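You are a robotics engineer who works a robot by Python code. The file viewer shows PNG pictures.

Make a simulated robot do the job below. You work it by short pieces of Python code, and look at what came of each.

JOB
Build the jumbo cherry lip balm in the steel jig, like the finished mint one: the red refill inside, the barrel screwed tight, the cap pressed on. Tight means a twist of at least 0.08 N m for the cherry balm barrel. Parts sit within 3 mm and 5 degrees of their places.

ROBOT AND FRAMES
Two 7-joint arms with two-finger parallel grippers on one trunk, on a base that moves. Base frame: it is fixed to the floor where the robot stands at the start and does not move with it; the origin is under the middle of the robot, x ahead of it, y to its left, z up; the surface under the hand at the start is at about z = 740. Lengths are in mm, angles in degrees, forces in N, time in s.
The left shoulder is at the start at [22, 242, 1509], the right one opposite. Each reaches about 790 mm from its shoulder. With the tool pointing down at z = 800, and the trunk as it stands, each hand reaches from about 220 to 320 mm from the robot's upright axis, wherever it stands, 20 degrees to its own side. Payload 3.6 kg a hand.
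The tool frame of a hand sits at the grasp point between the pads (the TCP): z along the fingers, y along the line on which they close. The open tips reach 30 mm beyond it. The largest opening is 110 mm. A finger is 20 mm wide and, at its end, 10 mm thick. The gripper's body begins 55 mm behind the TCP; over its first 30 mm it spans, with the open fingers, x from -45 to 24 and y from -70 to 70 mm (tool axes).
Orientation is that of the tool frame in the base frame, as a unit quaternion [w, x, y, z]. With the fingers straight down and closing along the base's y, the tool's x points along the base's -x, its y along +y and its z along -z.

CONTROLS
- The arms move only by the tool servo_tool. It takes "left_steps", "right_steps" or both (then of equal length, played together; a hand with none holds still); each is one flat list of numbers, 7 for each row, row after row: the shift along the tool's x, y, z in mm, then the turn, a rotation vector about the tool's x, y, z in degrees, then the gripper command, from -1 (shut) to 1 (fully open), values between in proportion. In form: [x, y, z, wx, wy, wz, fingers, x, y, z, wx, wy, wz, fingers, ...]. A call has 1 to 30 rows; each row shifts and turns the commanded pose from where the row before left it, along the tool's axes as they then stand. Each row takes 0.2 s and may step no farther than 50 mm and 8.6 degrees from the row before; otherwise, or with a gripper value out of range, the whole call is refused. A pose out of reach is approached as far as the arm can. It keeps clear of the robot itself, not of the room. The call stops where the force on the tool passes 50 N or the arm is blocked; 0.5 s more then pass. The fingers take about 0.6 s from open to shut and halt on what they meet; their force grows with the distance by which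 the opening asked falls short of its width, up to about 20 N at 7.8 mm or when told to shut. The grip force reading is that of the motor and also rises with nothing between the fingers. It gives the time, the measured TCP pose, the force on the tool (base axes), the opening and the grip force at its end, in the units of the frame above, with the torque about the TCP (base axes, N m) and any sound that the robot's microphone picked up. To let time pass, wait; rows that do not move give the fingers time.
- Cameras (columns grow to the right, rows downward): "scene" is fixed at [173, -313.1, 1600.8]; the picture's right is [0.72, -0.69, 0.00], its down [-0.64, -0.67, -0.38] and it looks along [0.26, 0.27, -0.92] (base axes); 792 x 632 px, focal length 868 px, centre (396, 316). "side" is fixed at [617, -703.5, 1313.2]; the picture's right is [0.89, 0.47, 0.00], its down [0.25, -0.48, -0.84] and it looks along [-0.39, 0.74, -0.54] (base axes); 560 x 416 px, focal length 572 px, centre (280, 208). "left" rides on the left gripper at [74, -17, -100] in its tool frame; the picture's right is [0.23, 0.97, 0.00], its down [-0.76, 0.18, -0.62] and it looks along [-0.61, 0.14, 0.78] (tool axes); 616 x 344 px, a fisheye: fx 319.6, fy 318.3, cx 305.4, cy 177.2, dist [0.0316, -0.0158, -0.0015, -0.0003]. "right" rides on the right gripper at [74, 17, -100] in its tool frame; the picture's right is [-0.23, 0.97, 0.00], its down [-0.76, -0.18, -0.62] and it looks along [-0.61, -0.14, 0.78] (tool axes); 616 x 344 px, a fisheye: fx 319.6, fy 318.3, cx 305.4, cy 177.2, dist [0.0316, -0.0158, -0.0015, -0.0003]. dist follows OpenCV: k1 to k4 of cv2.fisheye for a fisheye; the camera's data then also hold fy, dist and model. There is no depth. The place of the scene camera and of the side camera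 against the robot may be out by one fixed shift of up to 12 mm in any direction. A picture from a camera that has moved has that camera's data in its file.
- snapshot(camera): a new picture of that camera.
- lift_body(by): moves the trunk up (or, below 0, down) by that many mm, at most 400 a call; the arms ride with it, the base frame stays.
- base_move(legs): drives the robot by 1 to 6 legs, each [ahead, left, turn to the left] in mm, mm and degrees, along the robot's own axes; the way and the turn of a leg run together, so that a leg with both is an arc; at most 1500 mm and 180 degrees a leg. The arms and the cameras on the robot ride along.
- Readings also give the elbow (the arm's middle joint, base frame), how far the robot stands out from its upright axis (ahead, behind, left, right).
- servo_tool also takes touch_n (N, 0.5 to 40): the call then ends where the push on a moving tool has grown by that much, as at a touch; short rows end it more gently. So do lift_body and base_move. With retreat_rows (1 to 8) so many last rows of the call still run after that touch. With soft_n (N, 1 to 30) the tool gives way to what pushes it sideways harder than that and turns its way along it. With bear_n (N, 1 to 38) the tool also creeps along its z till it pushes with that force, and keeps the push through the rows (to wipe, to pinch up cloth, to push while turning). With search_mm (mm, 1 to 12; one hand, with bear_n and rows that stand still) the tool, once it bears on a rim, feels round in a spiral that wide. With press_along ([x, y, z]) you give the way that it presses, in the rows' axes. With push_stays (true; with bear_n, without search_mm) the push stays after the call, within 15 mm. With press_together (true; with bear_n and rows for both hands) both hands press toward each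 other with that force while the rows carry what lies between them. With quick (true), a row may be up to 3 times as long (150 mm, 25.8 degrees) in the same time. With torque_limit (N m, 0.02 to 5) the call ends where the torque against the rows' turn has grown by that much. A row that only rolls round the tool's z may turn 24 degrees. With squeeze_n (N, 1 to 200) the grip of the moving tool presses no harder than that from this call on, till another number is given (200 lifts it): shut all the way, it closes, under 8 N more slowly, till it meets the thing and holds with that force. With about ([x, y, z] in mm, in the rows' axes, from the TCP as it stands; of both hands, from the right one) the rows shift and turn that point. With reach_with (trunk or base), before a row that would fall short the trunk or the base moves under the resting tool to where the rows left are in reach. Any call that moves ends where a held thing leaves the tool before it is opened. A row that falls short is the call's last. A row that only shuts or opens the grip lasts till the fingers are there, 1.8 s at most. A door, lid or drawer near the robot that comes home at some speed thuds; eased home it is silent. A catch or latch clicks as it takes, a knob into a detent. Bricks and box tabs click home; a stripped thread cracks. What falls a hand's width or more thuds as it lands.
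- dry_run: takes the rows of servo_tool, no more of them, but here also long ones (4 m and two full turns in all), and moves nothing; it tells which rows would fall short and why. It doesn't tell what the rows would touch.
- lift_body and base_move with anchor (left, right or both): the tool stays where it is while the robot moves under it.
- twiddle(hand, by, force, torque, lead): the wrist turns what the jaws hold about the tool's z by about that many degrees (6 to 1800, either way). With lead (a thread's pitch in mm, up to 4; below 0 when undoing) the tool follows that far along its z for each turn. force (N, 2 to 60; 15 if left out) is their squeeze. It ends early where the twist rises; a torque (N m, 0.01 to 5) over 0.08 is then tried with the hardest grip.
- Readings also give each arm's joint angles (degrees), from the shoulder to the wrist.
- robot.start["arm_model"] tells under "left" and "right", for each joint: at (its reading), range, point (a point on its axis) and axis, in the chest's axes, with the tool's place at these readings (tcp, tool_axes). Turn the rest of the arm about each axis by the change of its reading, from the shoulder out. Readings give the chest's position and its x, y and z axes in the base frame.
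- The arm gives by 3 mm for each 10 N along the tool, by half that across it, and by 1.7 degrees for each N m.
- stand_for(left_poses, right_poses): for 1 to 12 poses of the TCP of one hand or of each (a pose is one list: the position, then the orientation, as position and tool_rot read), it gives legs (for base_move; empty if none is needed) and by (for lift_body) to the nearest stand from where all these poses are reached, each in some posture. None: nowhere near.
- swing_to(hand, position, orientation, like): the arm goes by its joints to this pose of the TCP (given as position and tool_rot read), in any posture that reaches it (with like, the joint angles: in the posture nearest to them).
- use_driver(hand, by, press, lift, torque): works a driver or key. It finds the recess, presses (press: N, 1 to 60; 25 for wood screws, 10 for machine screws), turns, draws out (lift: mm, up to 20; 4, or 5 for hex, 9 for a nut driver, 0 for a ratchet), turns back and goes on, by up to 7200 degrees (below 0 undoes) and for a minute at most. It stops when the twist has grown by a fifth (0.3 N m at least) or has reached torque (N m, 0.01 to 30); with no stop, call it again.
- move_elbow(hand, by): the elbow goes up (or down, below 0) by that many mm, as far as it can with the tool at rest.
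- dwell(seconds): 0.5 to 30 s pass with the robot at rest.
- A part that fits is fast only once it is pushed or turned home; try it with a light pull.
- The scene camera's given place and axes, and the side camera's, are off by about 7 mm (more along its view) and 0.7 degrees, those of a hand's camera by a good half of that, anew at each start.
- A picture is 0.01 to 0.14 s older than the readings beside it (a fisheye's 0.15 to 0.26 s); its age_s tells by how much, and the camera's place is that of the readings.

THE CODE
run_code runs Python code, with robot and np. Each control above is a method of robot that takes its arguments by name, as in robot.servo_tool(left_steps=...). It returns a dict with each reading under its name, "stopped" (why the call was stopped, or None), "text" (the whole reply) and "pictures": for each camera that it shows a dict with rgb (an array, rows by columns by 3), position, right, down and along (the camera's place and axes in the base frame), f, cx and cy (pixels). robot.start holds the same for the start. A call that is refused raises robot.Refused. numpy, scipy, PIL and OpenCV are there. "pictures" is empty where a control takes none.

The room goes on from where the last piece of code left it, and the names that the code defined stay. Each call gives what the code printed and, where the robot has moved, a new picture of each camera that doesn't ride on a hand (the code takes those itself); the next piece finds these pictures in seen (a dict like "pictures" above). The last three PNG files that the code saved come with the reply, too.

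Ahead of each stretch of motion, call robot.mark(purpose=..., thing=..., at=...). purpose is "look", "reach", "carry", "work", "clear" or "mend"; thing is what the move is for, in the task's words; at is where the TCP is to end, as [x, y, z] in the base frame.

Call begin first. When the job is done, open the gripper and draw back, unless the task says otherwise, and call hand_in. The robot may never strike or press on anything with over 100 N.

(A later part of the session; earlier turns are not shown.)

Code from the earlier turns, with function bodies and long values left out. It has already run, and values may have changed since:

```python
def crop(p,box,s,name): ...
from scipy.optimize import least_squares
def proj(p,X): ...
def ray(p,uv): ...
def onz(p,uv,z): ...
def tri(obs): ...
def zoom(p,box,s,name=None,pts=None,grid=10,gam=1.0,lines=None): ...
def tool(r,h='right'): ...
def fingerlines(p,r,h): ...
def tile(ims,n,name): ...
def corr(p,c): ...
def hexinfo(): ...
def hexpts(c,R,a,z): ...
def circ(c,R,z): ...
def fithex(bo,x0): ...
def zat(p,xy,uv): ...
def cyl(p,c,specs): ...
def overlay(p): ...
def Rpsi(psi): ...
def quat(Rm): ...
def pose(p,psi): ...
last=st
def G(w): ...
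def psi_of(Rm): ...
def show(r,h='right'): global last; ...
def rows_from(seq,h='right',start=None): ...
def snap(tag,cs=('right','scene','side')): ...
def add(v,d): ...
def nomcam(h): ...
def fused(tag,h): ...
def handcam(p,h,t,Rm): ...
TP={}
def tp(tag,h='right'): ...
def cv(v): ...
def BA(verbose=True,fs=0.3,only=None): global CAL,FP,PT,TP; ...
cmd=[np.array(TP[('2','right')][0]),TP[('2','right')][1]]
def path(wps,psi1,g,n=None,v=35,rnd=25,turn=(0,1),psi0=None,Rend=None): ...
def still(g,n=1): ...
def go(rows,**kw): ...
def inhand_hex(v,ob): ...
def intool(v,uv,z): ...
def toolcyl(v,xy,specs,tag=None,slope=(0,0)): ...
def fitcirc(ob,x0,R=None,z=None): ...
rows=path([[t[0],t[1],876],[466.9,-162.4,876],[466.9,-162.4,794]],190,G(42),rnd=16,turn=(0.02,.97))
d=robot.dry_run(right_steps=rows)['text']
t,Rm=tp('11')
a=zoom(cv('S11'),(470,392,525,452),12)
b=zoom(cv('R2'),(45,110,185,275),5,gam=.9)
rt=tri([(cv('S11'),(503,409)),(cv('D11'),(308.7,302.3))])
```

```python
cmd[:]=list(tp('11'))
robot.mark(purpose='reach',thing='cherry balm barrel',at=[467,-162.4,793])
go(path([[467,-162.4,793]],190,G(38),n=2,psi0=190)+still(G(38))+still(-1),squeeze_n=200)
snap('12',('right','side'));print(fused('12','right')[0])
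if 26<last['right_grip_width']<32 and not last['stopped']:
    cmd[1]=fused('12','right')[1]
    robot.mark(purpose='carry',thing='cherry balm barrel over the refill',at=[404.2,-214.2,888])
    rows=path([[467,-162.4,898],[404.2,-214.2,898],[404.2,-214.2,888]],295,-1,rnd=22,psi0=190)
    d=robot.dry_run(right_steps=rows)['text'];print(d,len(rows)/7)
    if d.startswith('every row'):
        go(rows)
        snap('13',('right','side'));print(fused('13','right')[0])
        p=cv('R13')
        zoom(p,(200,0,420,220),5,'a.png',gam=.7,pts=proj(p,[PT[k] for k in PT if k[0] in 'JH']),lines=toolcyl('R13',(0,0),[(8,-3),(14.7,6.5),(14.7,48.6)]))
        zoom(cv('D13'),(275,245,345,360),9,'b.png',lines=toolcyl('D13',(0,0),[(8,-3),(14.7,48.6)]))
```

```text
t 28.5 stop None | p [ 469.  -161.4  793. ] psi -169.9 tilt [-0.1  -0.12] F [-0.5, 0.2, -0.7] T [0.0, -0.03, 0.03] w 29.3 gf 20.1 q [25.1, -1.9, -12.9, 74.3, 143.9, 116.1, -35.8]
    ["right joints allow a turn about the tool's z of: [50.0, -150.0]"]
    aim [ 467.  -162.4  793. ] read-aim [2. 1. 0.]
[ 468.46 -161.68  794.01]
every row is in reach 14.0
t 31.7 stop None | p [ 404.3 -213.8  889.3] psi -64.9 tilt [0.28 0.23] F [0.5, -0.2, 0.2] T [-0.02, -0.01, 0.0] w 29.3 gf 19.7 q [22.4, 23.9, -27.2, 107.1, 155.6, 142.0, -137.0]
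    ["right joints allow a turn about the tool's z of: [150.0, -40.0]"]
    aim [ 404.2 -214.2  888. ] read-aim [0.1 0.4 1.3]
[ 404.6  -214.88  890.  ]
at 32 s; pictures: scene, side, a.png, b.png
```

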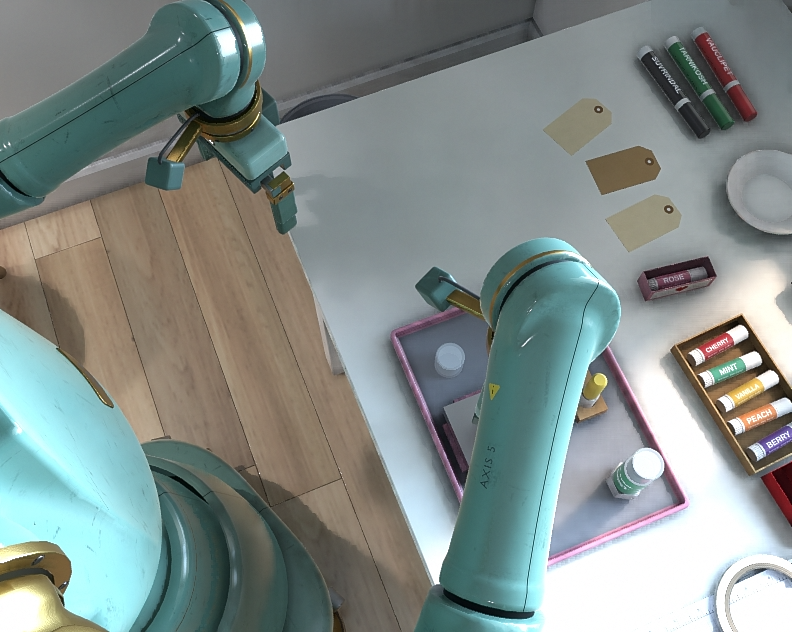

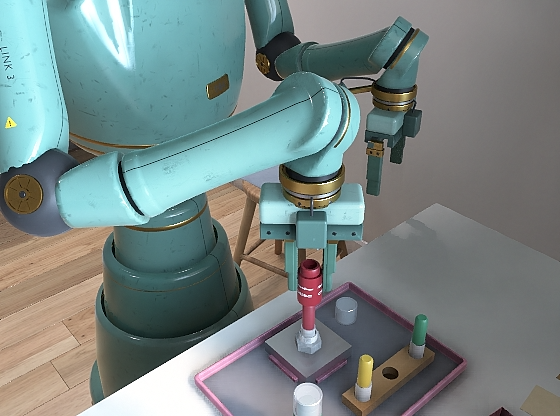

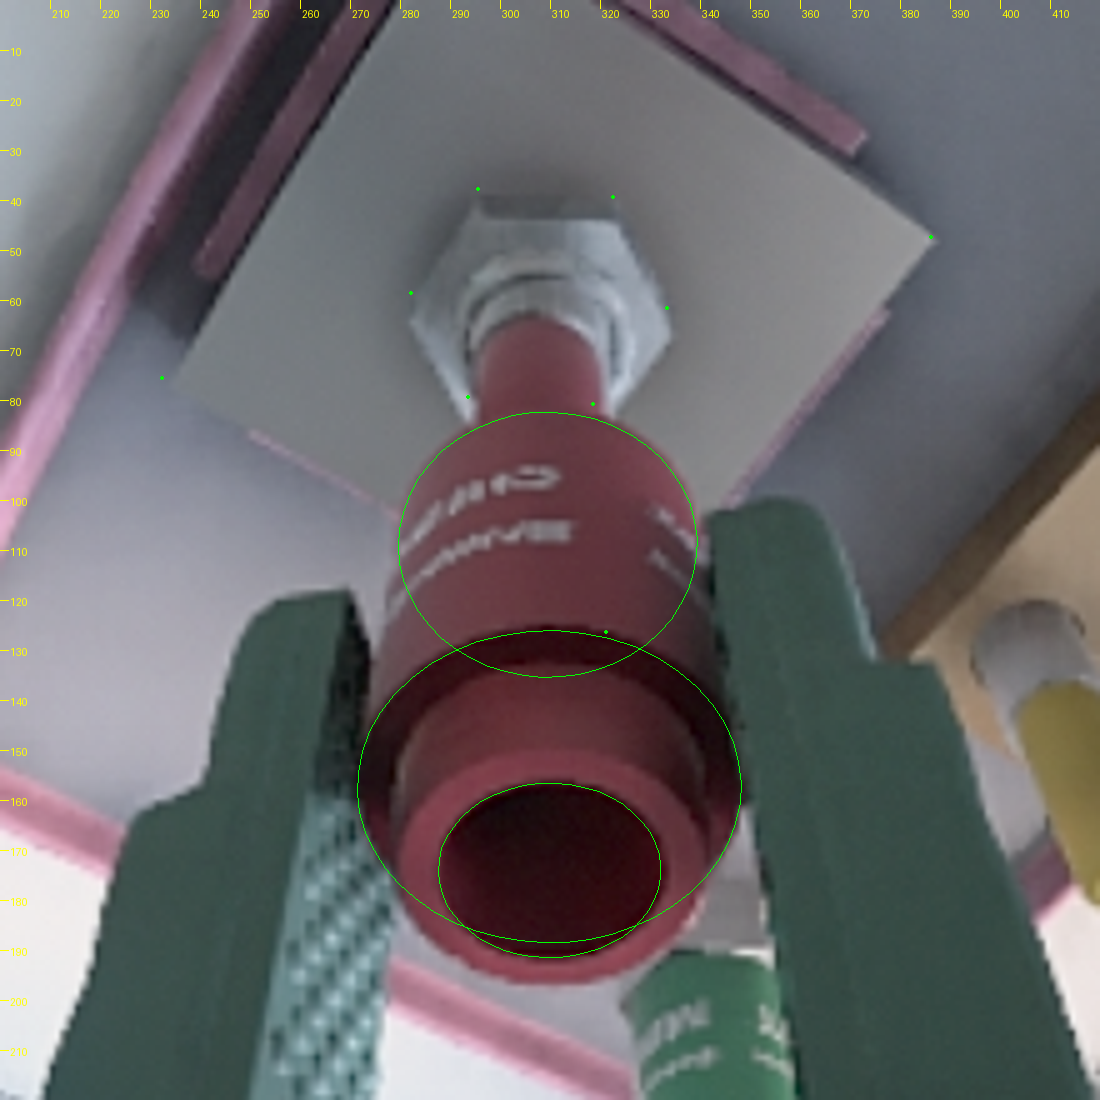

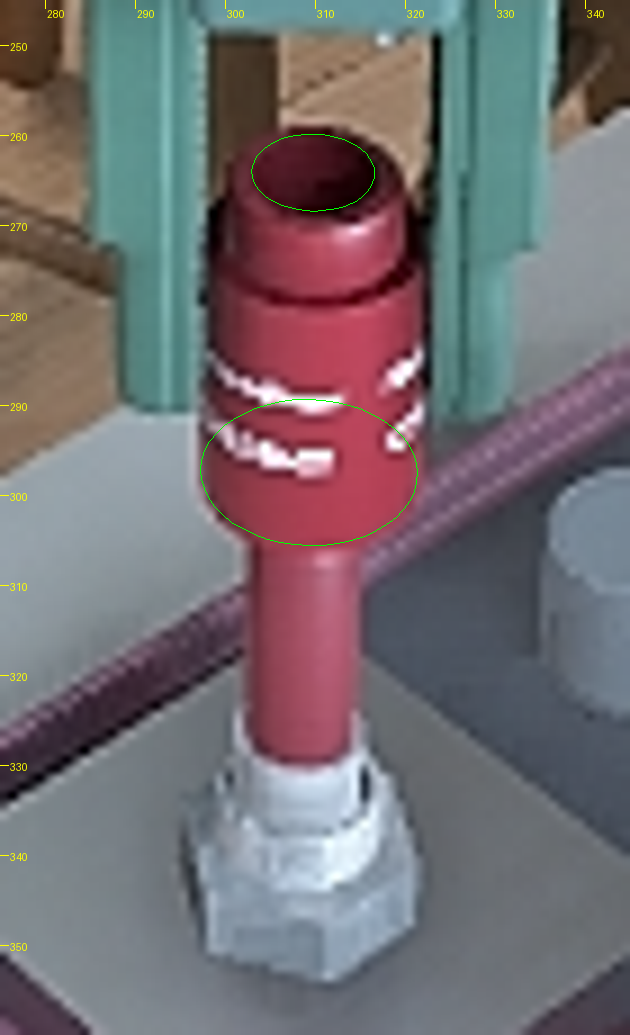

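```python
cmd[:]=list(tp('13'));t,Rm=cmd
x,y=404.0,-214.4
robot.mark(purpose='carry',thing='cherry balm barrel onto the base',at=[x,y,822])
go(rows_from([([x,y,z],Rpsi(295),-1) for z in (886,880,870,860,850,845,841,838,835,832,829.5,827,825,823,821.5,820,818.5)],start=cmd),touch_n=3)
snap('14',('right','side'));print(fused('14','right')[0])
def look(tag):
    tile([zoom(cv('R'+tag),(245,50,375,220),5,gam=.7,pts=proj(cv('R'+tag),[PT[k] for k in PT if k[0] in 'JH'])),zoom(cv('D'+tag),(275,280,345,360),11)],2,'a.png')
look('14')
```

```text
t 35.5 stop stopped in row 13 (right hand): the force on the tool changed by as much as was asked; the commanded pose now lies on the row's line, as far along as the tool got | p [ 404.3 -212.7  829.1] psi -65.0 tilt [-0.25  0.03] F [0.1, -0.3, 2.3] T [0.06, 0.02, -0.03] w 29.3 gf 20.3 q [15.3, 13.2, -18.3, 98.0, 148.6, 130.8, -142.4]
    ["right joints allow a turn about the tool's z of: [80.0, -40.0]", "stopped in row 13 (right hand): the force on the tool changed by as much as was asked; the commanded pose now lies on the row's line, as far along as the tool got"]
    aim [ 404.  -214.4  818.5] read-aim [ 0.3  1.7 10.6]
[ 404.42 -213.92  827.87]
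at 36 s; pictures: scene, side, a.png
```

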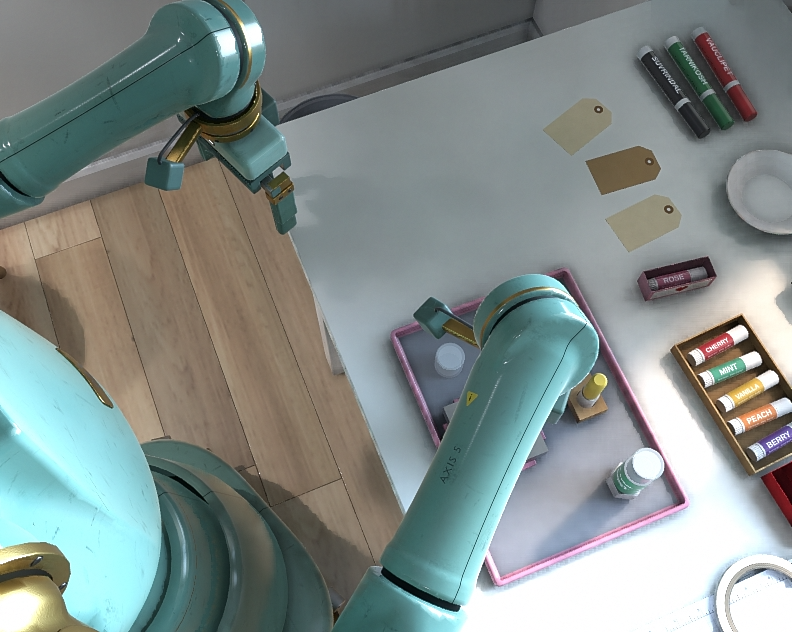

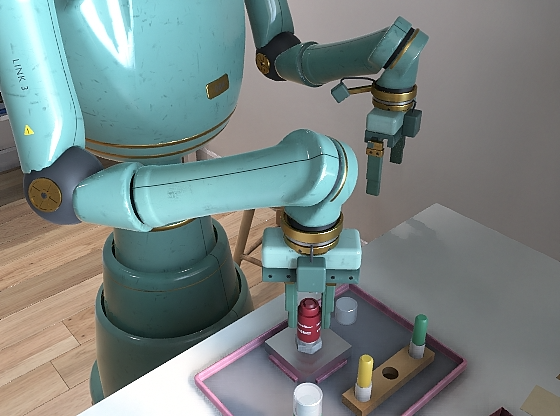

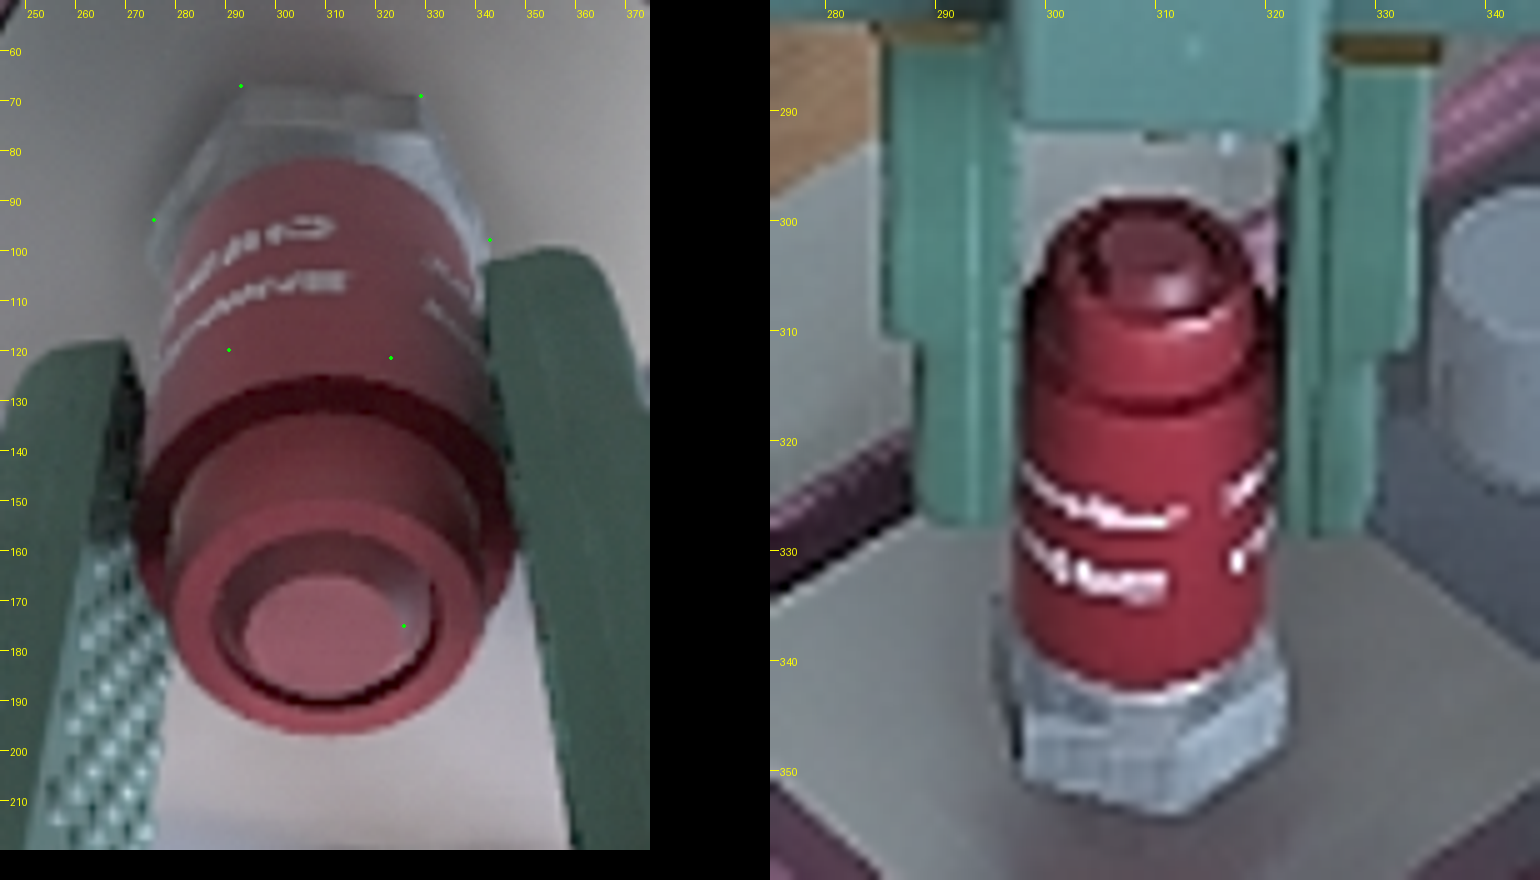

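```python
def roll(a,n,g,dz=0): return [0,0,dz/n,0,0,a/n,g]*n
for a in (240,280,300):
    print(a,robot.dry_run(right_steps=roll(a,20,-1))['text'])
```

```text
240 every row is in reach
280 every row is in reach
300 every row is in reach
at 36 s; pictures: scene, side
```

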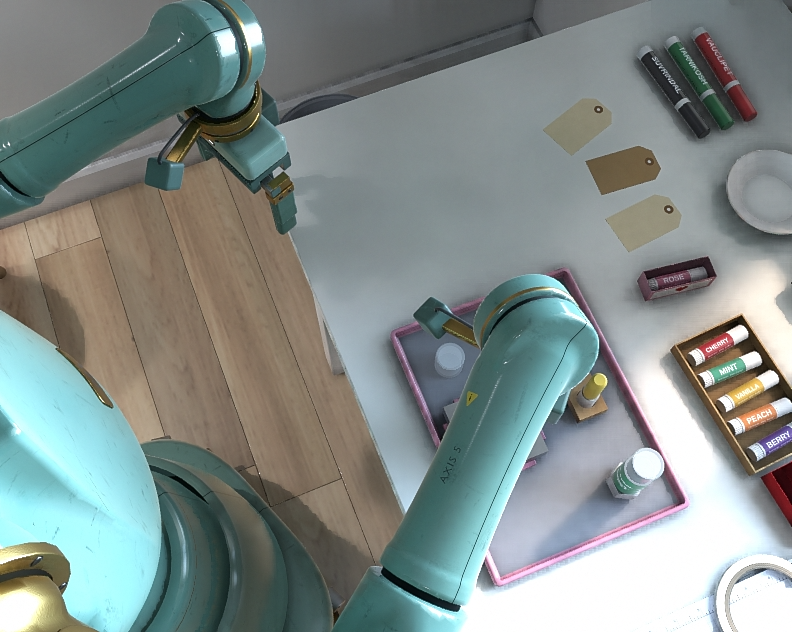

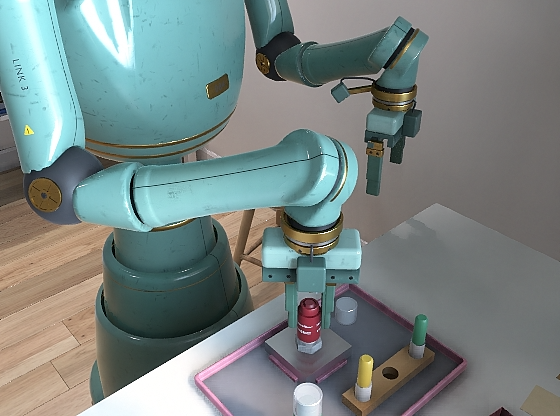

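```python
cmd[:]=list(tp('14'))
robot.mark(purpose='work',thing='screw the cherry balm barrel tight',at=[404.2,-214.2,822])
go(roll(290,24,-1),bear_n=4,torque_limit=0.12)
snap('15',('right','side'));print(fused('15','right')[0]);look('15')
```

```text
t 40.8 stop None | p [ 404.6 -213.4  826.8] psi 5.0 tilt [-0.21 -0.35] F [-0.4, 0.5, 2.1] T [-0.01, -0.04, 0.03] w 29.3 gf 19.8 q [12.4, -7.9, 2.2, 97.6, 122.1, 133.2, 122.4]
    ["right joints allow a turn about the tool's z of: [0.0, -330.0]"]
    aim [ 404.42 -213.92  827.87] read-aim [ 0.18  0.52 -1.07]
[ 404.56 -213.49  826.58]
at 41 s; pictures: scene, side, a.png
```

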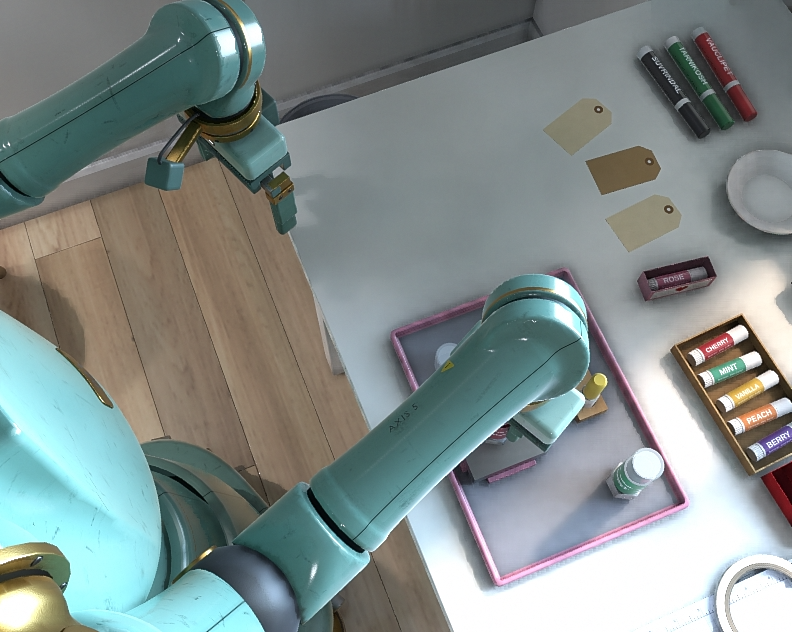

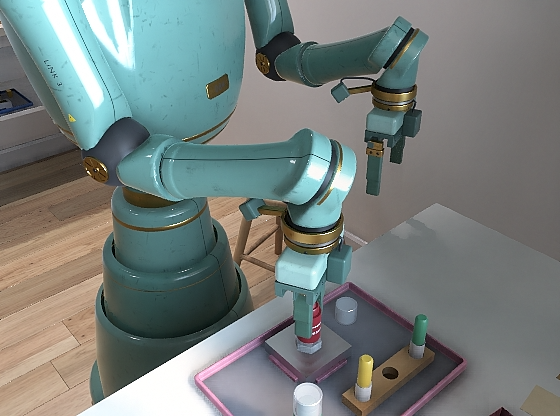

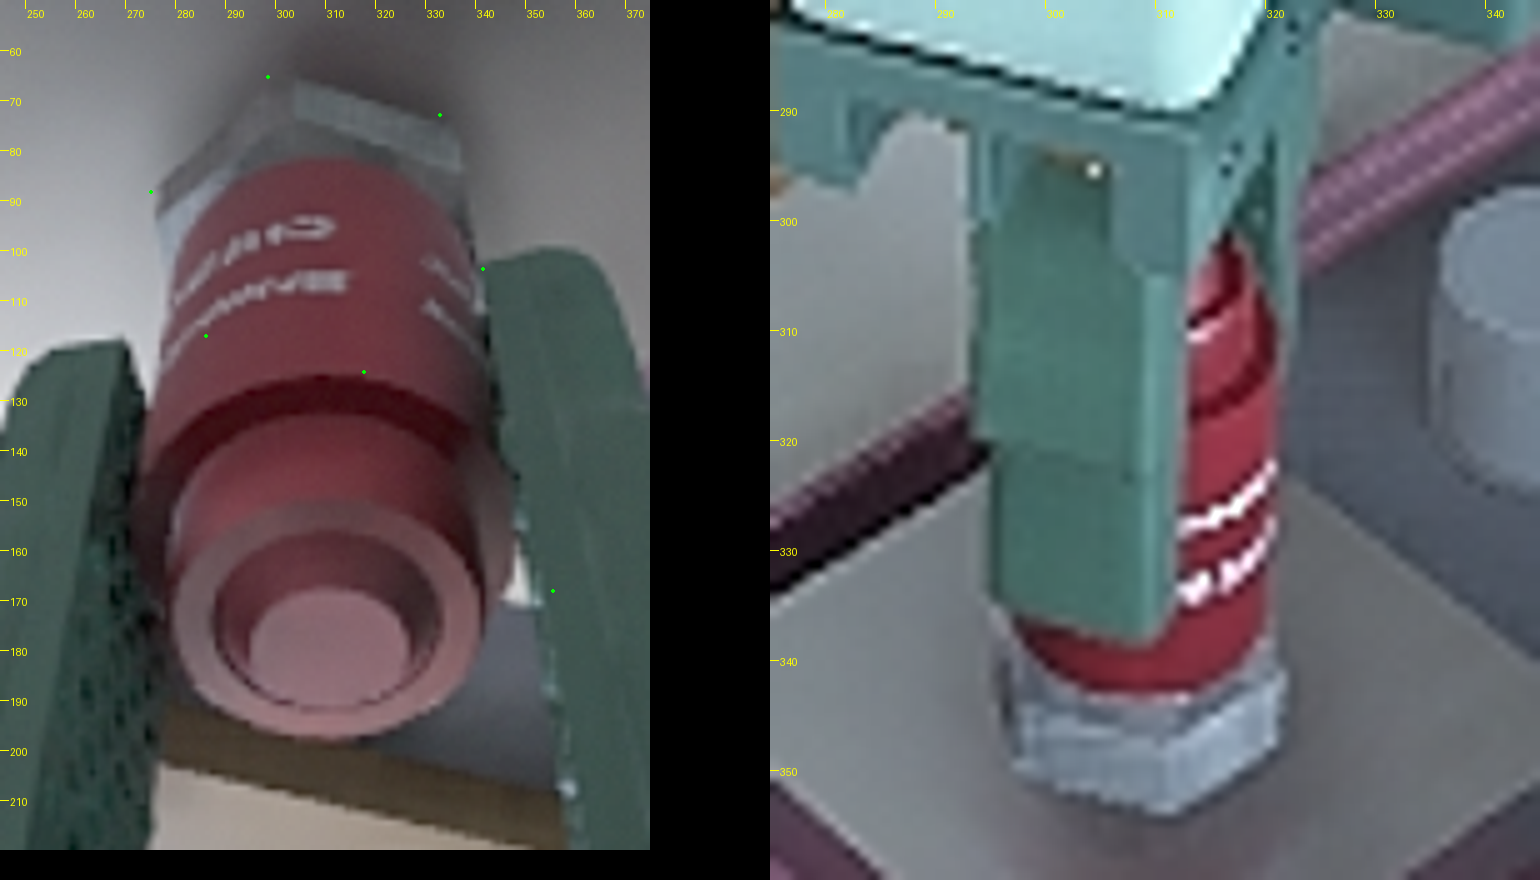

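```python
robot.mark(purpose='work',thing='screw the cherry balm barrel tight',at=[404.4,-213.8,822])
r=show(robot.twiddle(hand='right',by=900,force=15,torque=0.15,lead=2.5))
snap('16',('right','side'));print(fused('16','right')[0]);look('16')
```

```text
t 99.6 stop the twist at the wrist rose to the torque asked for | p [ 403.6 -213.7  818.2] psi -122.0 tilt [-0.47  0.13] F [-0.3, 0.5, 0.1] T [0.0, 0.01, 0.01] w 45.6 gf 0.0 q [16.0, 15.4, -21.0, 95.9, 154.1, 126.6, -80.5]
    ['fingers rolled: 785.0', 'strokes: 10', 'stopped: the twist at the wrist rose to the torque asked for']
[ 404.26 -214.51  818.45]
at 100 s; pictures: scene, side, a.png
```

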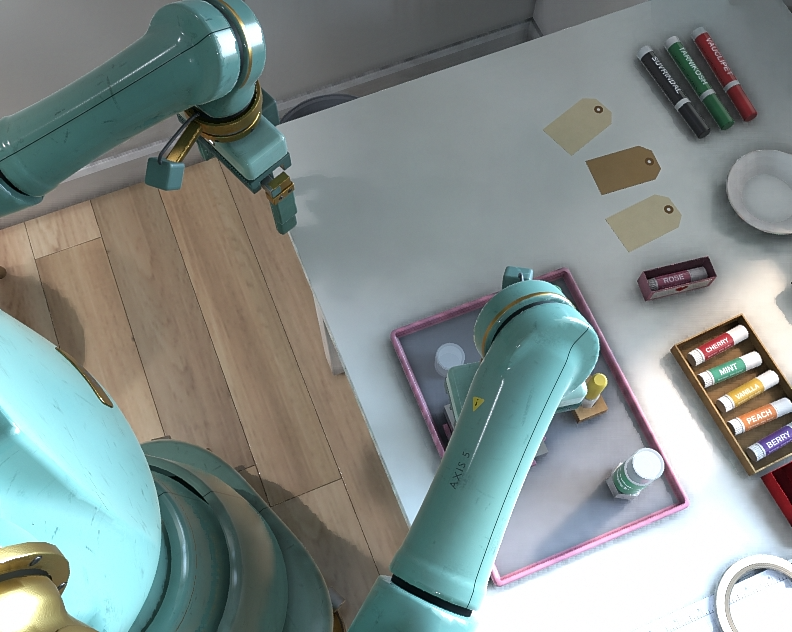

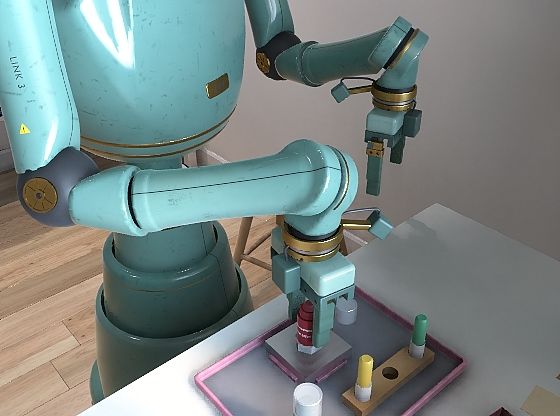

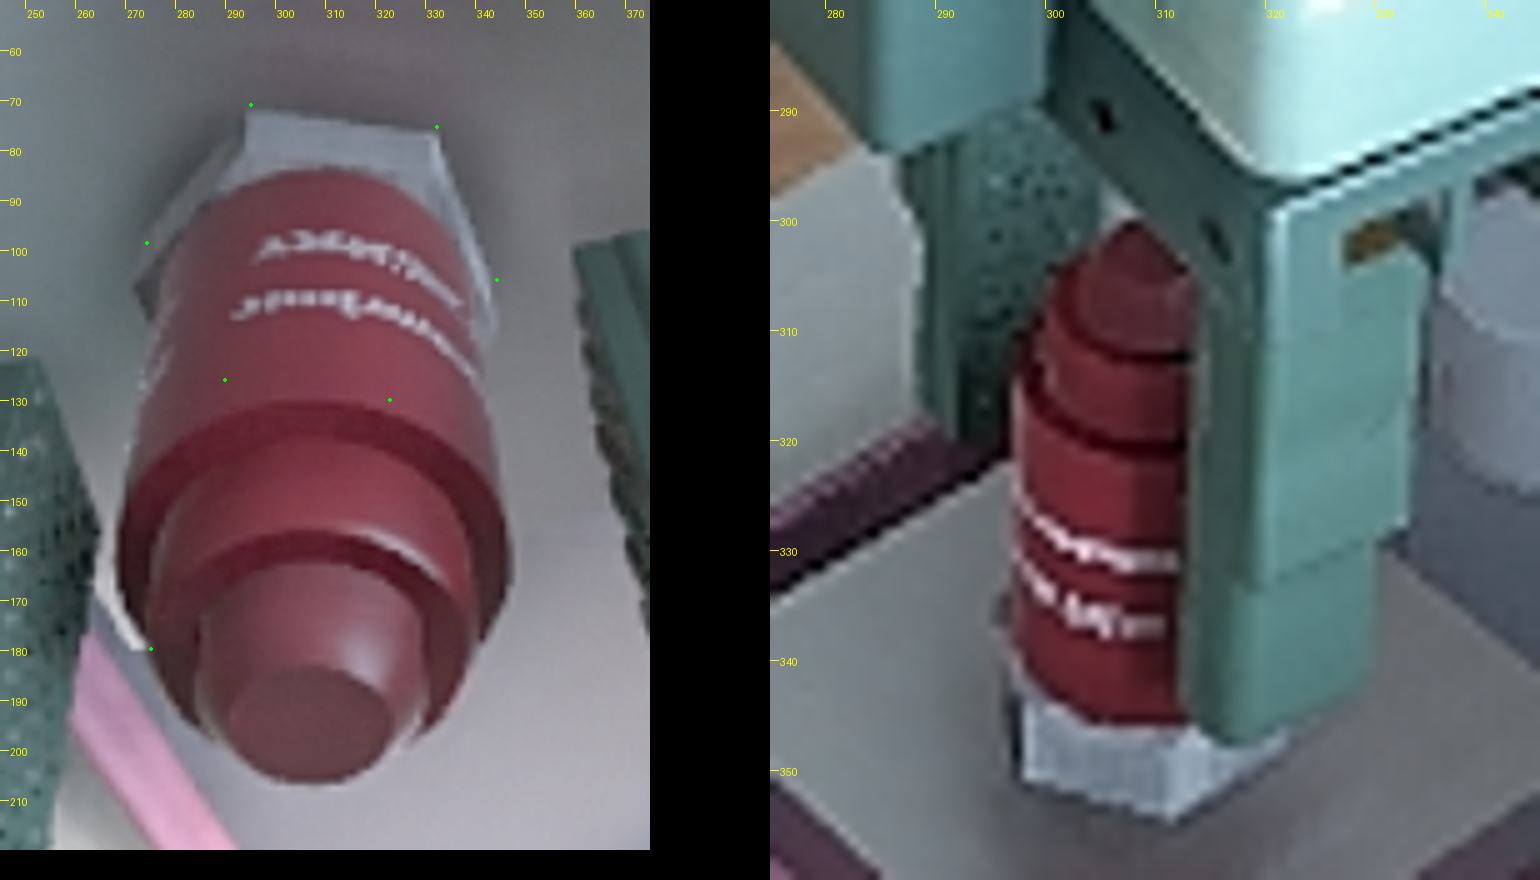

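```python
cmd[:]=list(tp('16'));t=cmd[0]
robot.mark(purpose='reach',thing='clear cap',at=[423.7,-130.4,781])
rows=path([[t[0],t[1],878],[423.7,-130.4,878],[423.7,-130.4,781]],240,G(44),rnd=16,psi0=238,v=28)
d=robot.dry_run(right_steps=rows)['text'];print(d,len(rows)/7)
if d.startswith('every row'):
    go(rows)
    snap('17');print(fused('17','right')[0])
    p=cv('R17')
    zoom(p,(230,60,390,230),6,'a.png',gam=.7,lines=cyl(p,PT['cap'],[(15,769.5),(15,744.4)]))
    p=cv('D17')
    tile([zoom(p,(280,285,340,360),11),zoom(p,(280,285,340,360),11,lines=cyl(p,[404.1,-214.2],[(5.5,832),(11,824.2),(14.7,814.3),(14.7,772.3)]))],2,'b.png')
```

```text
every row is in reach 10.0
t 102.2 stop None | p [ 425.  -128.5  779.5] psi -120.2 tilt [-0.1  -0.06] F [-0.1, -0.2, 0.5] T [0.03, 0.01, 0.0] w 45.6 gf 0.1 q [18.6, -1.7, -19.1, 80.2, 144.5, 115.5, -79.1]
    ["right joints allow a turn about the tool's z of: [30.0, -110.0]"]
    aim [ 423.7 -130.4  781. ] read-aim [ 1.3  1.9 -1.5]
[ 425.2  -130.24  779.57]
at 102 s; pictures: scene, side, a.png, b.png
```

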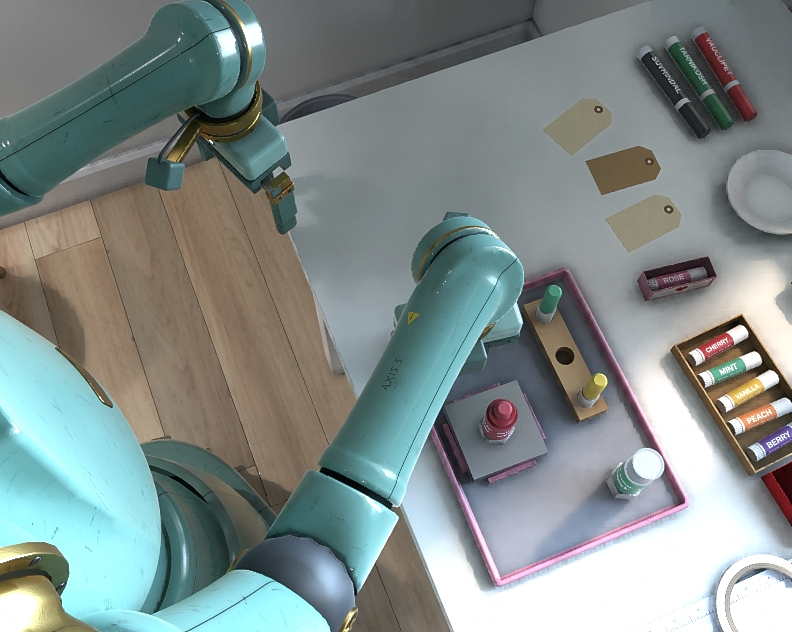

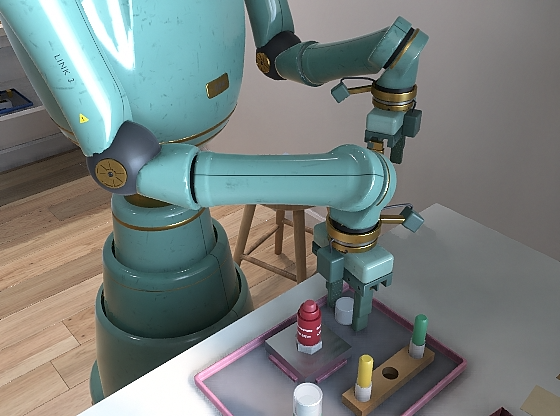

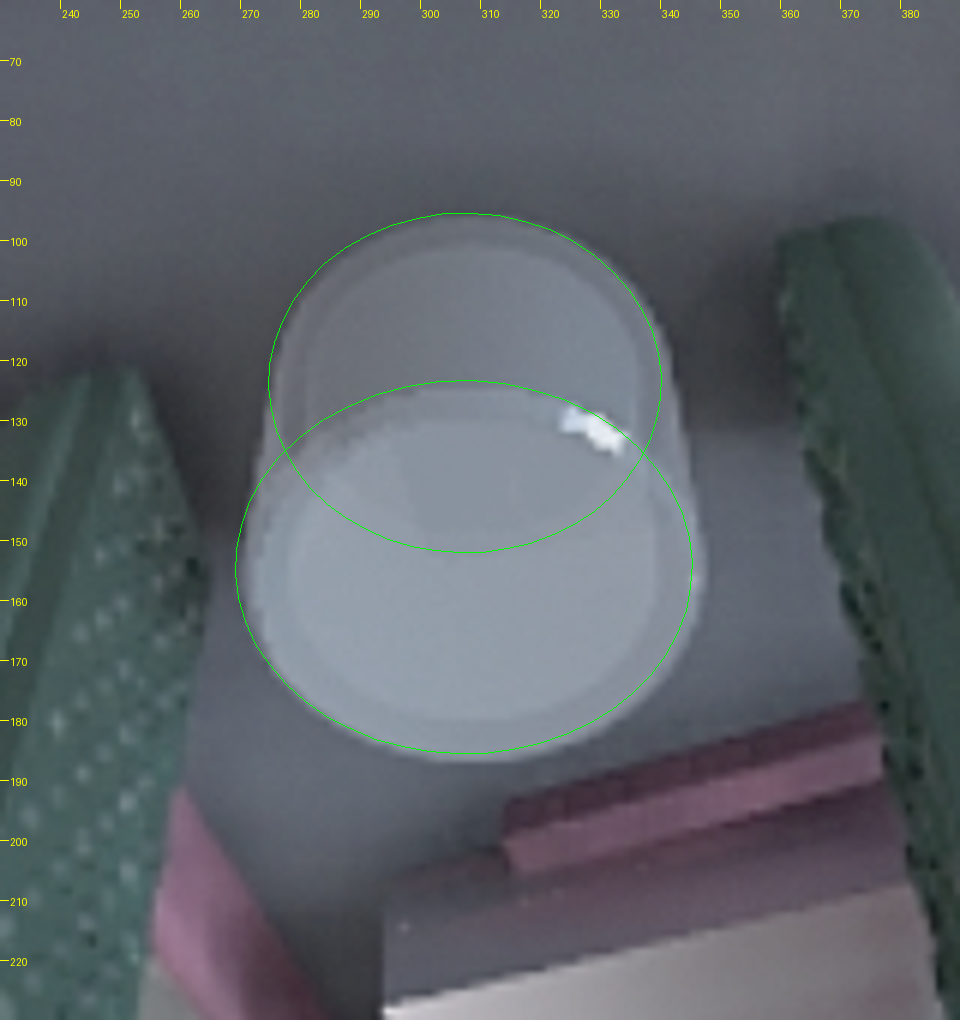

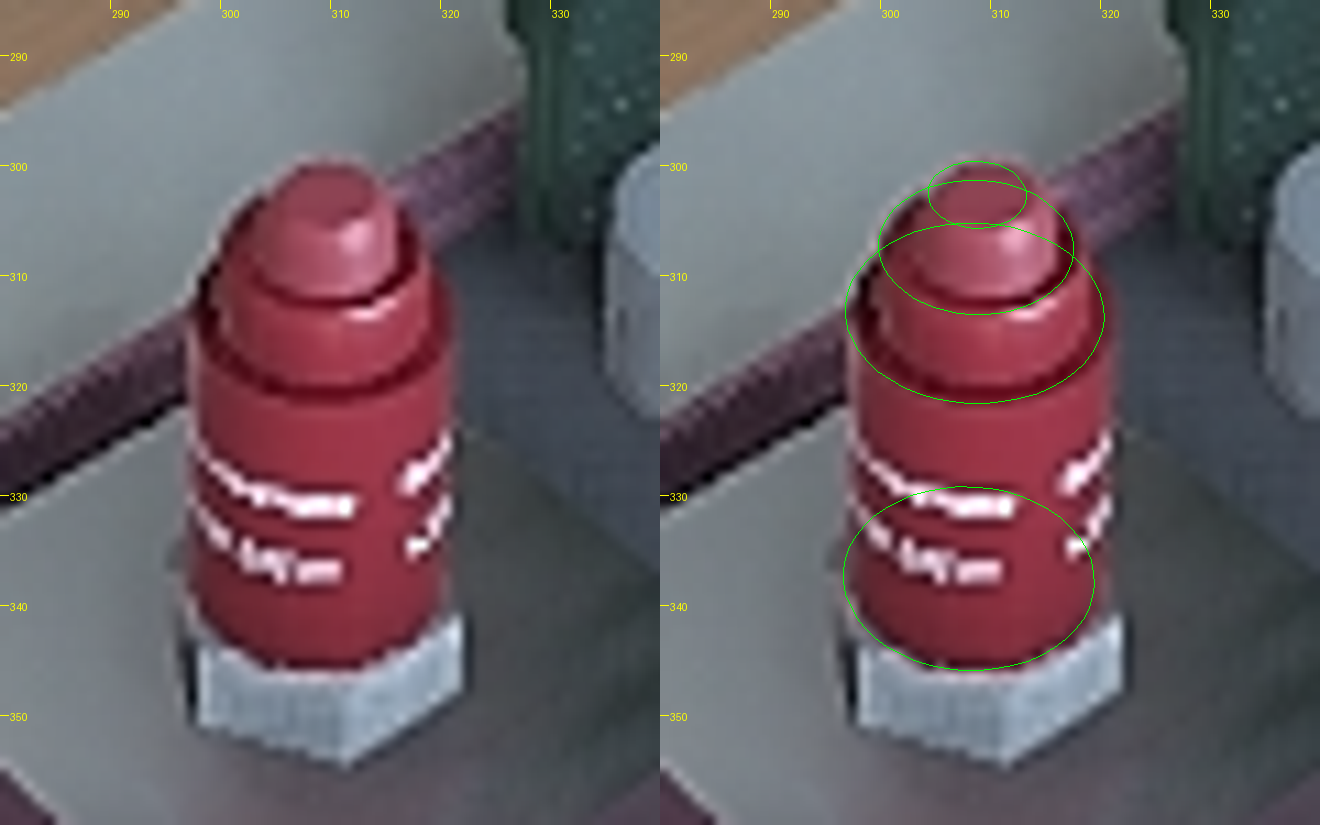

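```python
t,Rm=tp('17')
cp=fitcirc([('R17',u) for u in[(271.5,155),(347.8,155),(309.5,187),(309.5,124.5)]],[423,-130,769.5,15],z=769.5,R=15)
print('cap in tool',Rm.T@(cp[:3]-t))
zoom(cv('S17'),(470,392,525,452),12,'c.png',lines=cyl(cv('S17'),[404.6,-214],[(5.5,832),(11,824.2),(14.7,814.3)]))
cmd[:]=[t,Rm]
robot.mark(purpose='reach',thing='clear cap',at=list(map(float,t)))
go(still(-1),squeeze_n=200)
snap('18',('right','side'));print(fused('18','right')[0])
if 26<last['right_grip_width']<32 and not last['stopped']:
    t=(t+fused('18','right')[0])/2;cmd[0]=t
    off=Rm@np.r_[(Rm.T@(cp[:3]-tp('17')[0]))[0],0,0];x,y=404.6-off[0],-214-off[1]
    robot.mark(purpose='carry',thing='clear cap over the barrel',at=[x,y,871])
    go(path([[t[0],t[1],884],[x,y,884],[x,y,871]],240,-1,rnd=24,psi0=240,v=28))
    snap('19',('right','side'));print(fused('19','right')[0])
    p=cv('R19')
    zoom(p,(200,0,420,220),5,'a.png',gam=.7,pts=proj(p,[PT[k] for k in PT if k[0] in 'JH']),lines=toolcyl('R19',(0,0),[(15,10),(15,35)]))
    zoom(cv('D19'),(275,255,345,360),10,'b.png',lines=toolcyl('D19',(0,0),[(15,10),(15,35)]))
```

```text
[ 423.92 -131.5   769.51   15.06] [0.02 0.02 0.1  0.1  0.12 0.02]
cap in tool [-1.71 -0.46 10.07]
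t 102.9 stop None | p [ 423.6 -129.8  779. ] psi -120.2 tilt [-0.1  -0.06] F [0.4, 0.2, 0.1] T [0.0, -0.02, 0.01] w 29.0 gf 20.1 q [18.6, -1.7, -19.0, 80.3, 144.6, 115.6, -79.2]
    ["right joints allow a turn about the tool's z of: [30.0, -110.0]"]
    aim [ 425.2  -130.24  779.57] read-aim [-1.6   0.44 -0.57]
[ 424.4  -130.61  779.28]
t 105.0 stop None | p [ 405.1 -211.6  872.3] psi -120.2 tilt [0. 0.] F [-0.1, -0.4, -0.3] T [0.0, -0.02, 0.02] w 29.0 gf 19.6 q [18.8, 17.0, -21.1, 104.1, 145.9, 143.0, -90.5]
    ["right joints allow a turn about the tool's z of: [100.0, -100.0]"]
    aim [ 405.46 -212.52  871.  ] read-aim [-0.36  0.92  1.3 ]
[ 406.03 -213.2   872.  ]
at 105 s; pictures: scene, side, c.png, a.png, b.png
```

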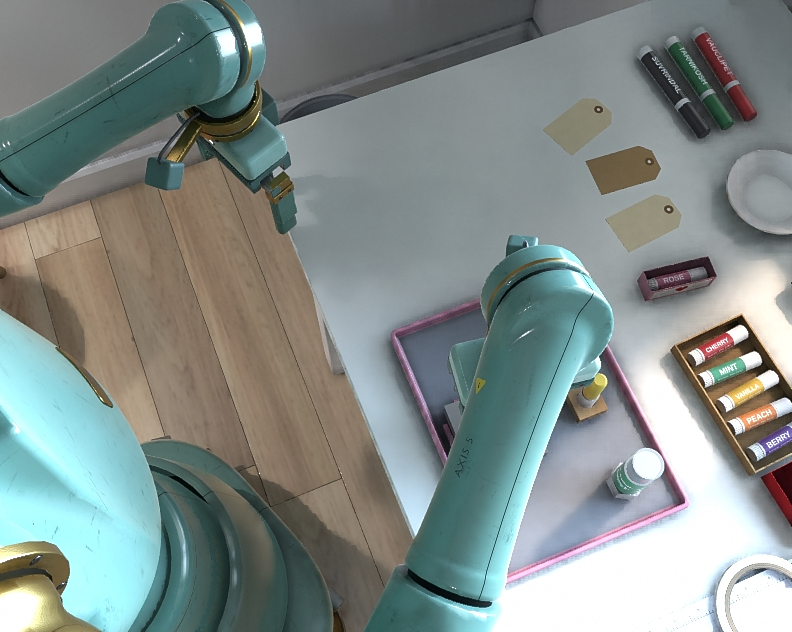

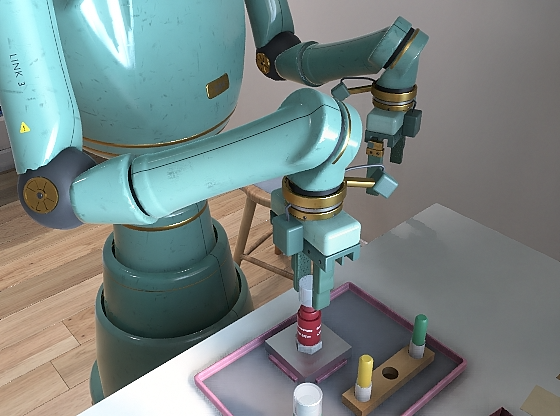

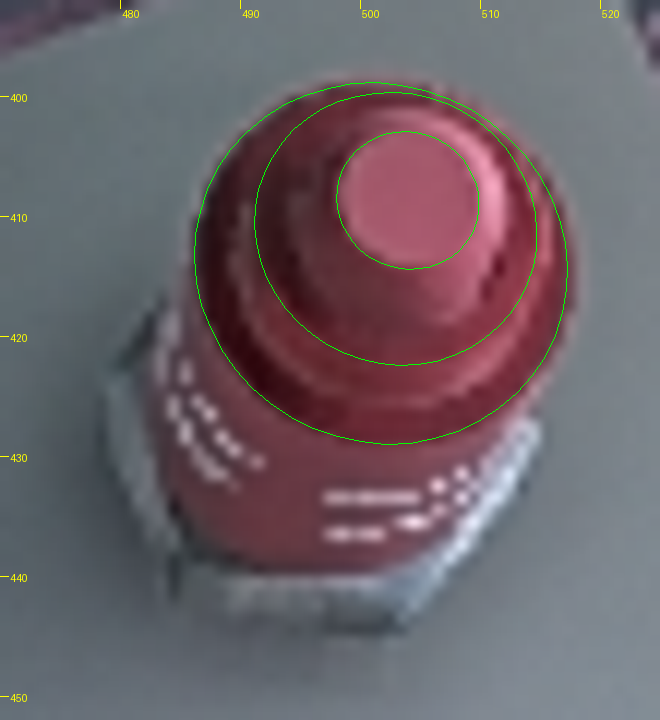

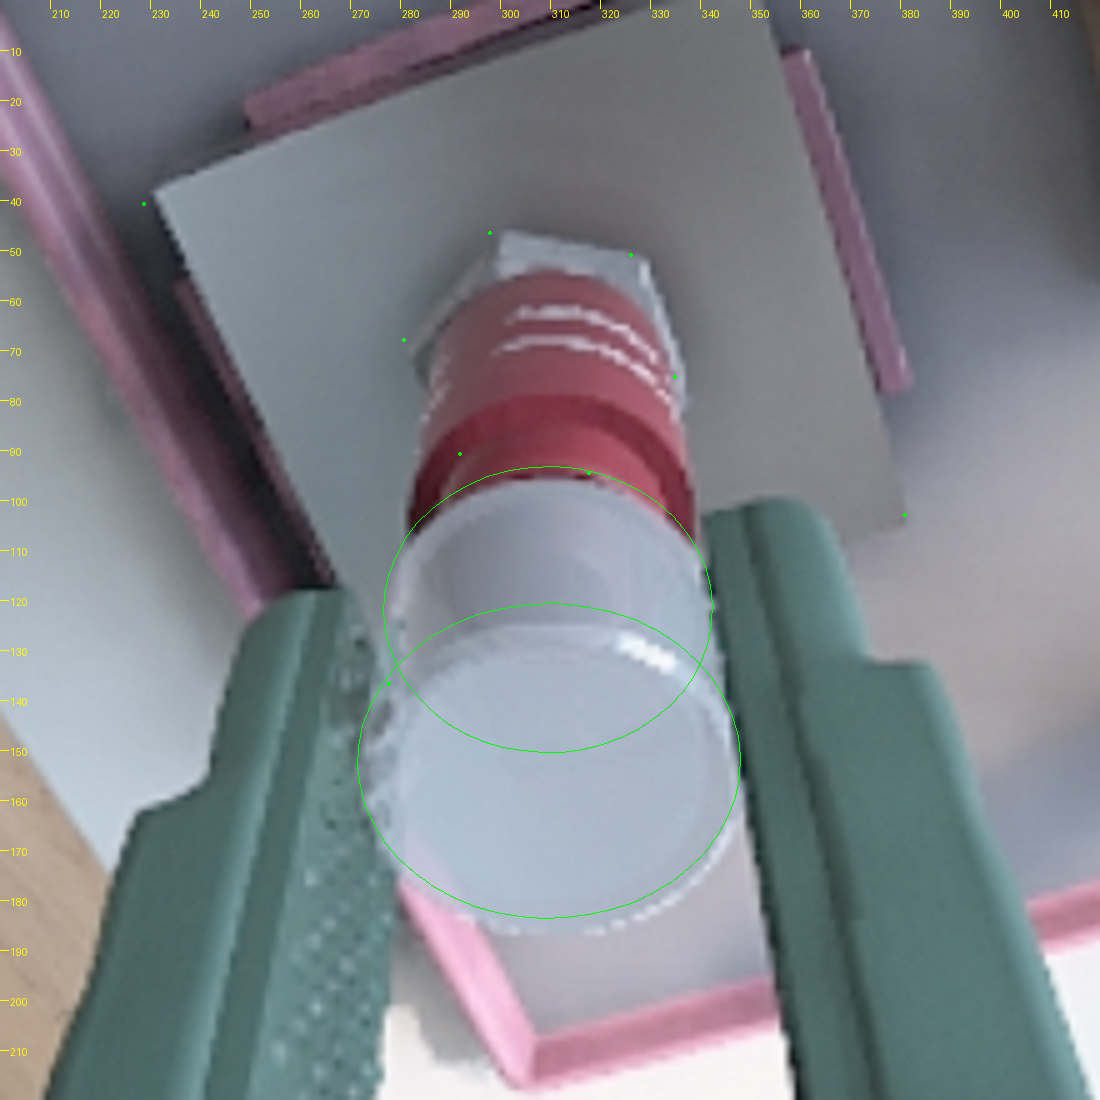

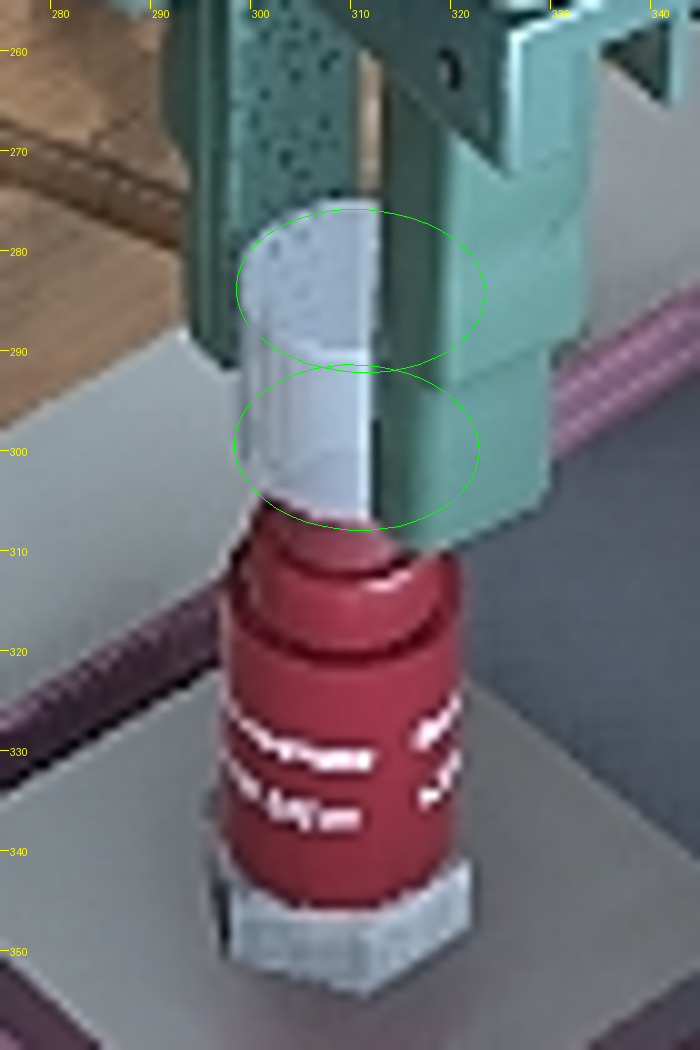

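```python
# refine this hand pose from the jig's corners and the finger seen from the side
t0,R0_,_=fused('19','right')
def res(x):
    TP[('19','right')]=(t0+x,R0_);p=cv('R19')
    r=list((proj(p,PT['JA'])[0]-(230.5,38))/1.0)+list((proj(p,PT['JC'])[0]-(381.8,104))/1.0)
    r+=list((proj(cv('D19'),t0+x+R0_@[-9.64,-(14.5+.9),29.9])[0]-(298.3,292))/.7)
    return r+list(x/.7)
s=least_squares(res,np.zeros(3));res(s.x);print(TP[('19','right')][0],s.fun)
capt=fitcirc([('R19',u) for u in[(271.8,156),(348.2,155),(310,187),(310,124.7)]]+[('D19',u) for u in[(310.5,274.8),(298.8,283),(310,291)]],[405,-213,862,15],R=14.9)
capb=fitcirc([('R19',u) for u in[(310,95.7),(285,105),(335,105.5)]]+[('D19',u) for u in[(310,307.2),(301,304.2)]],[405,-213,837,15],R=14.9)
sh=fitcirc([('R19',u) for u in[(310,78.6),(289,87.5),(331,87),(281.7,103),(339.2,103)]]+[('D17',u) for u in[(309,321.4),(297.3,314),(321.2,314)]]+[('S17',u) for u in[(502,429),(486.3,413),(518,414)]],[405,-213,814,15],R=14.8)
p=cv('R19')
tile([zoom(p,(265,65,355,195),8,gam=.8,lines=sum([cyl(p,c,[(c[3],c[2])]) for c in(capt,capb,sh)],[])),zoom(cv('D19'),(288,268,332,330),16,lines=sum([cyl(cv('D19'),c,[(c[3],c[2])]) for c in(capt,capb,sh)],[]))],2,'a.png')
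```

```text
[ 405.62 -212.93  872.22] [-0.82  2.61 -0.22 -1.17 -1.91 -0.08 -0.6   0.37  0.32]
[ 405.56 -213.37  863.94   14.83] [ 0.2  -0.21  0.19 -0.19 -0.   -0.52  0.26 -0.14]
[ 405.28 -213.35  838.09   14.91] [-0.12  0.09  0.07  0.03 -0.03  0.02]
[ 404.84 -214.3   815.28   14.88] [ 0.1  -0.12 -0.14 -0.1   0.1  -0.03  0.03  0.18  0.07  0.22 -0.01  0.15]
at 105 s; pictures: a.png
```

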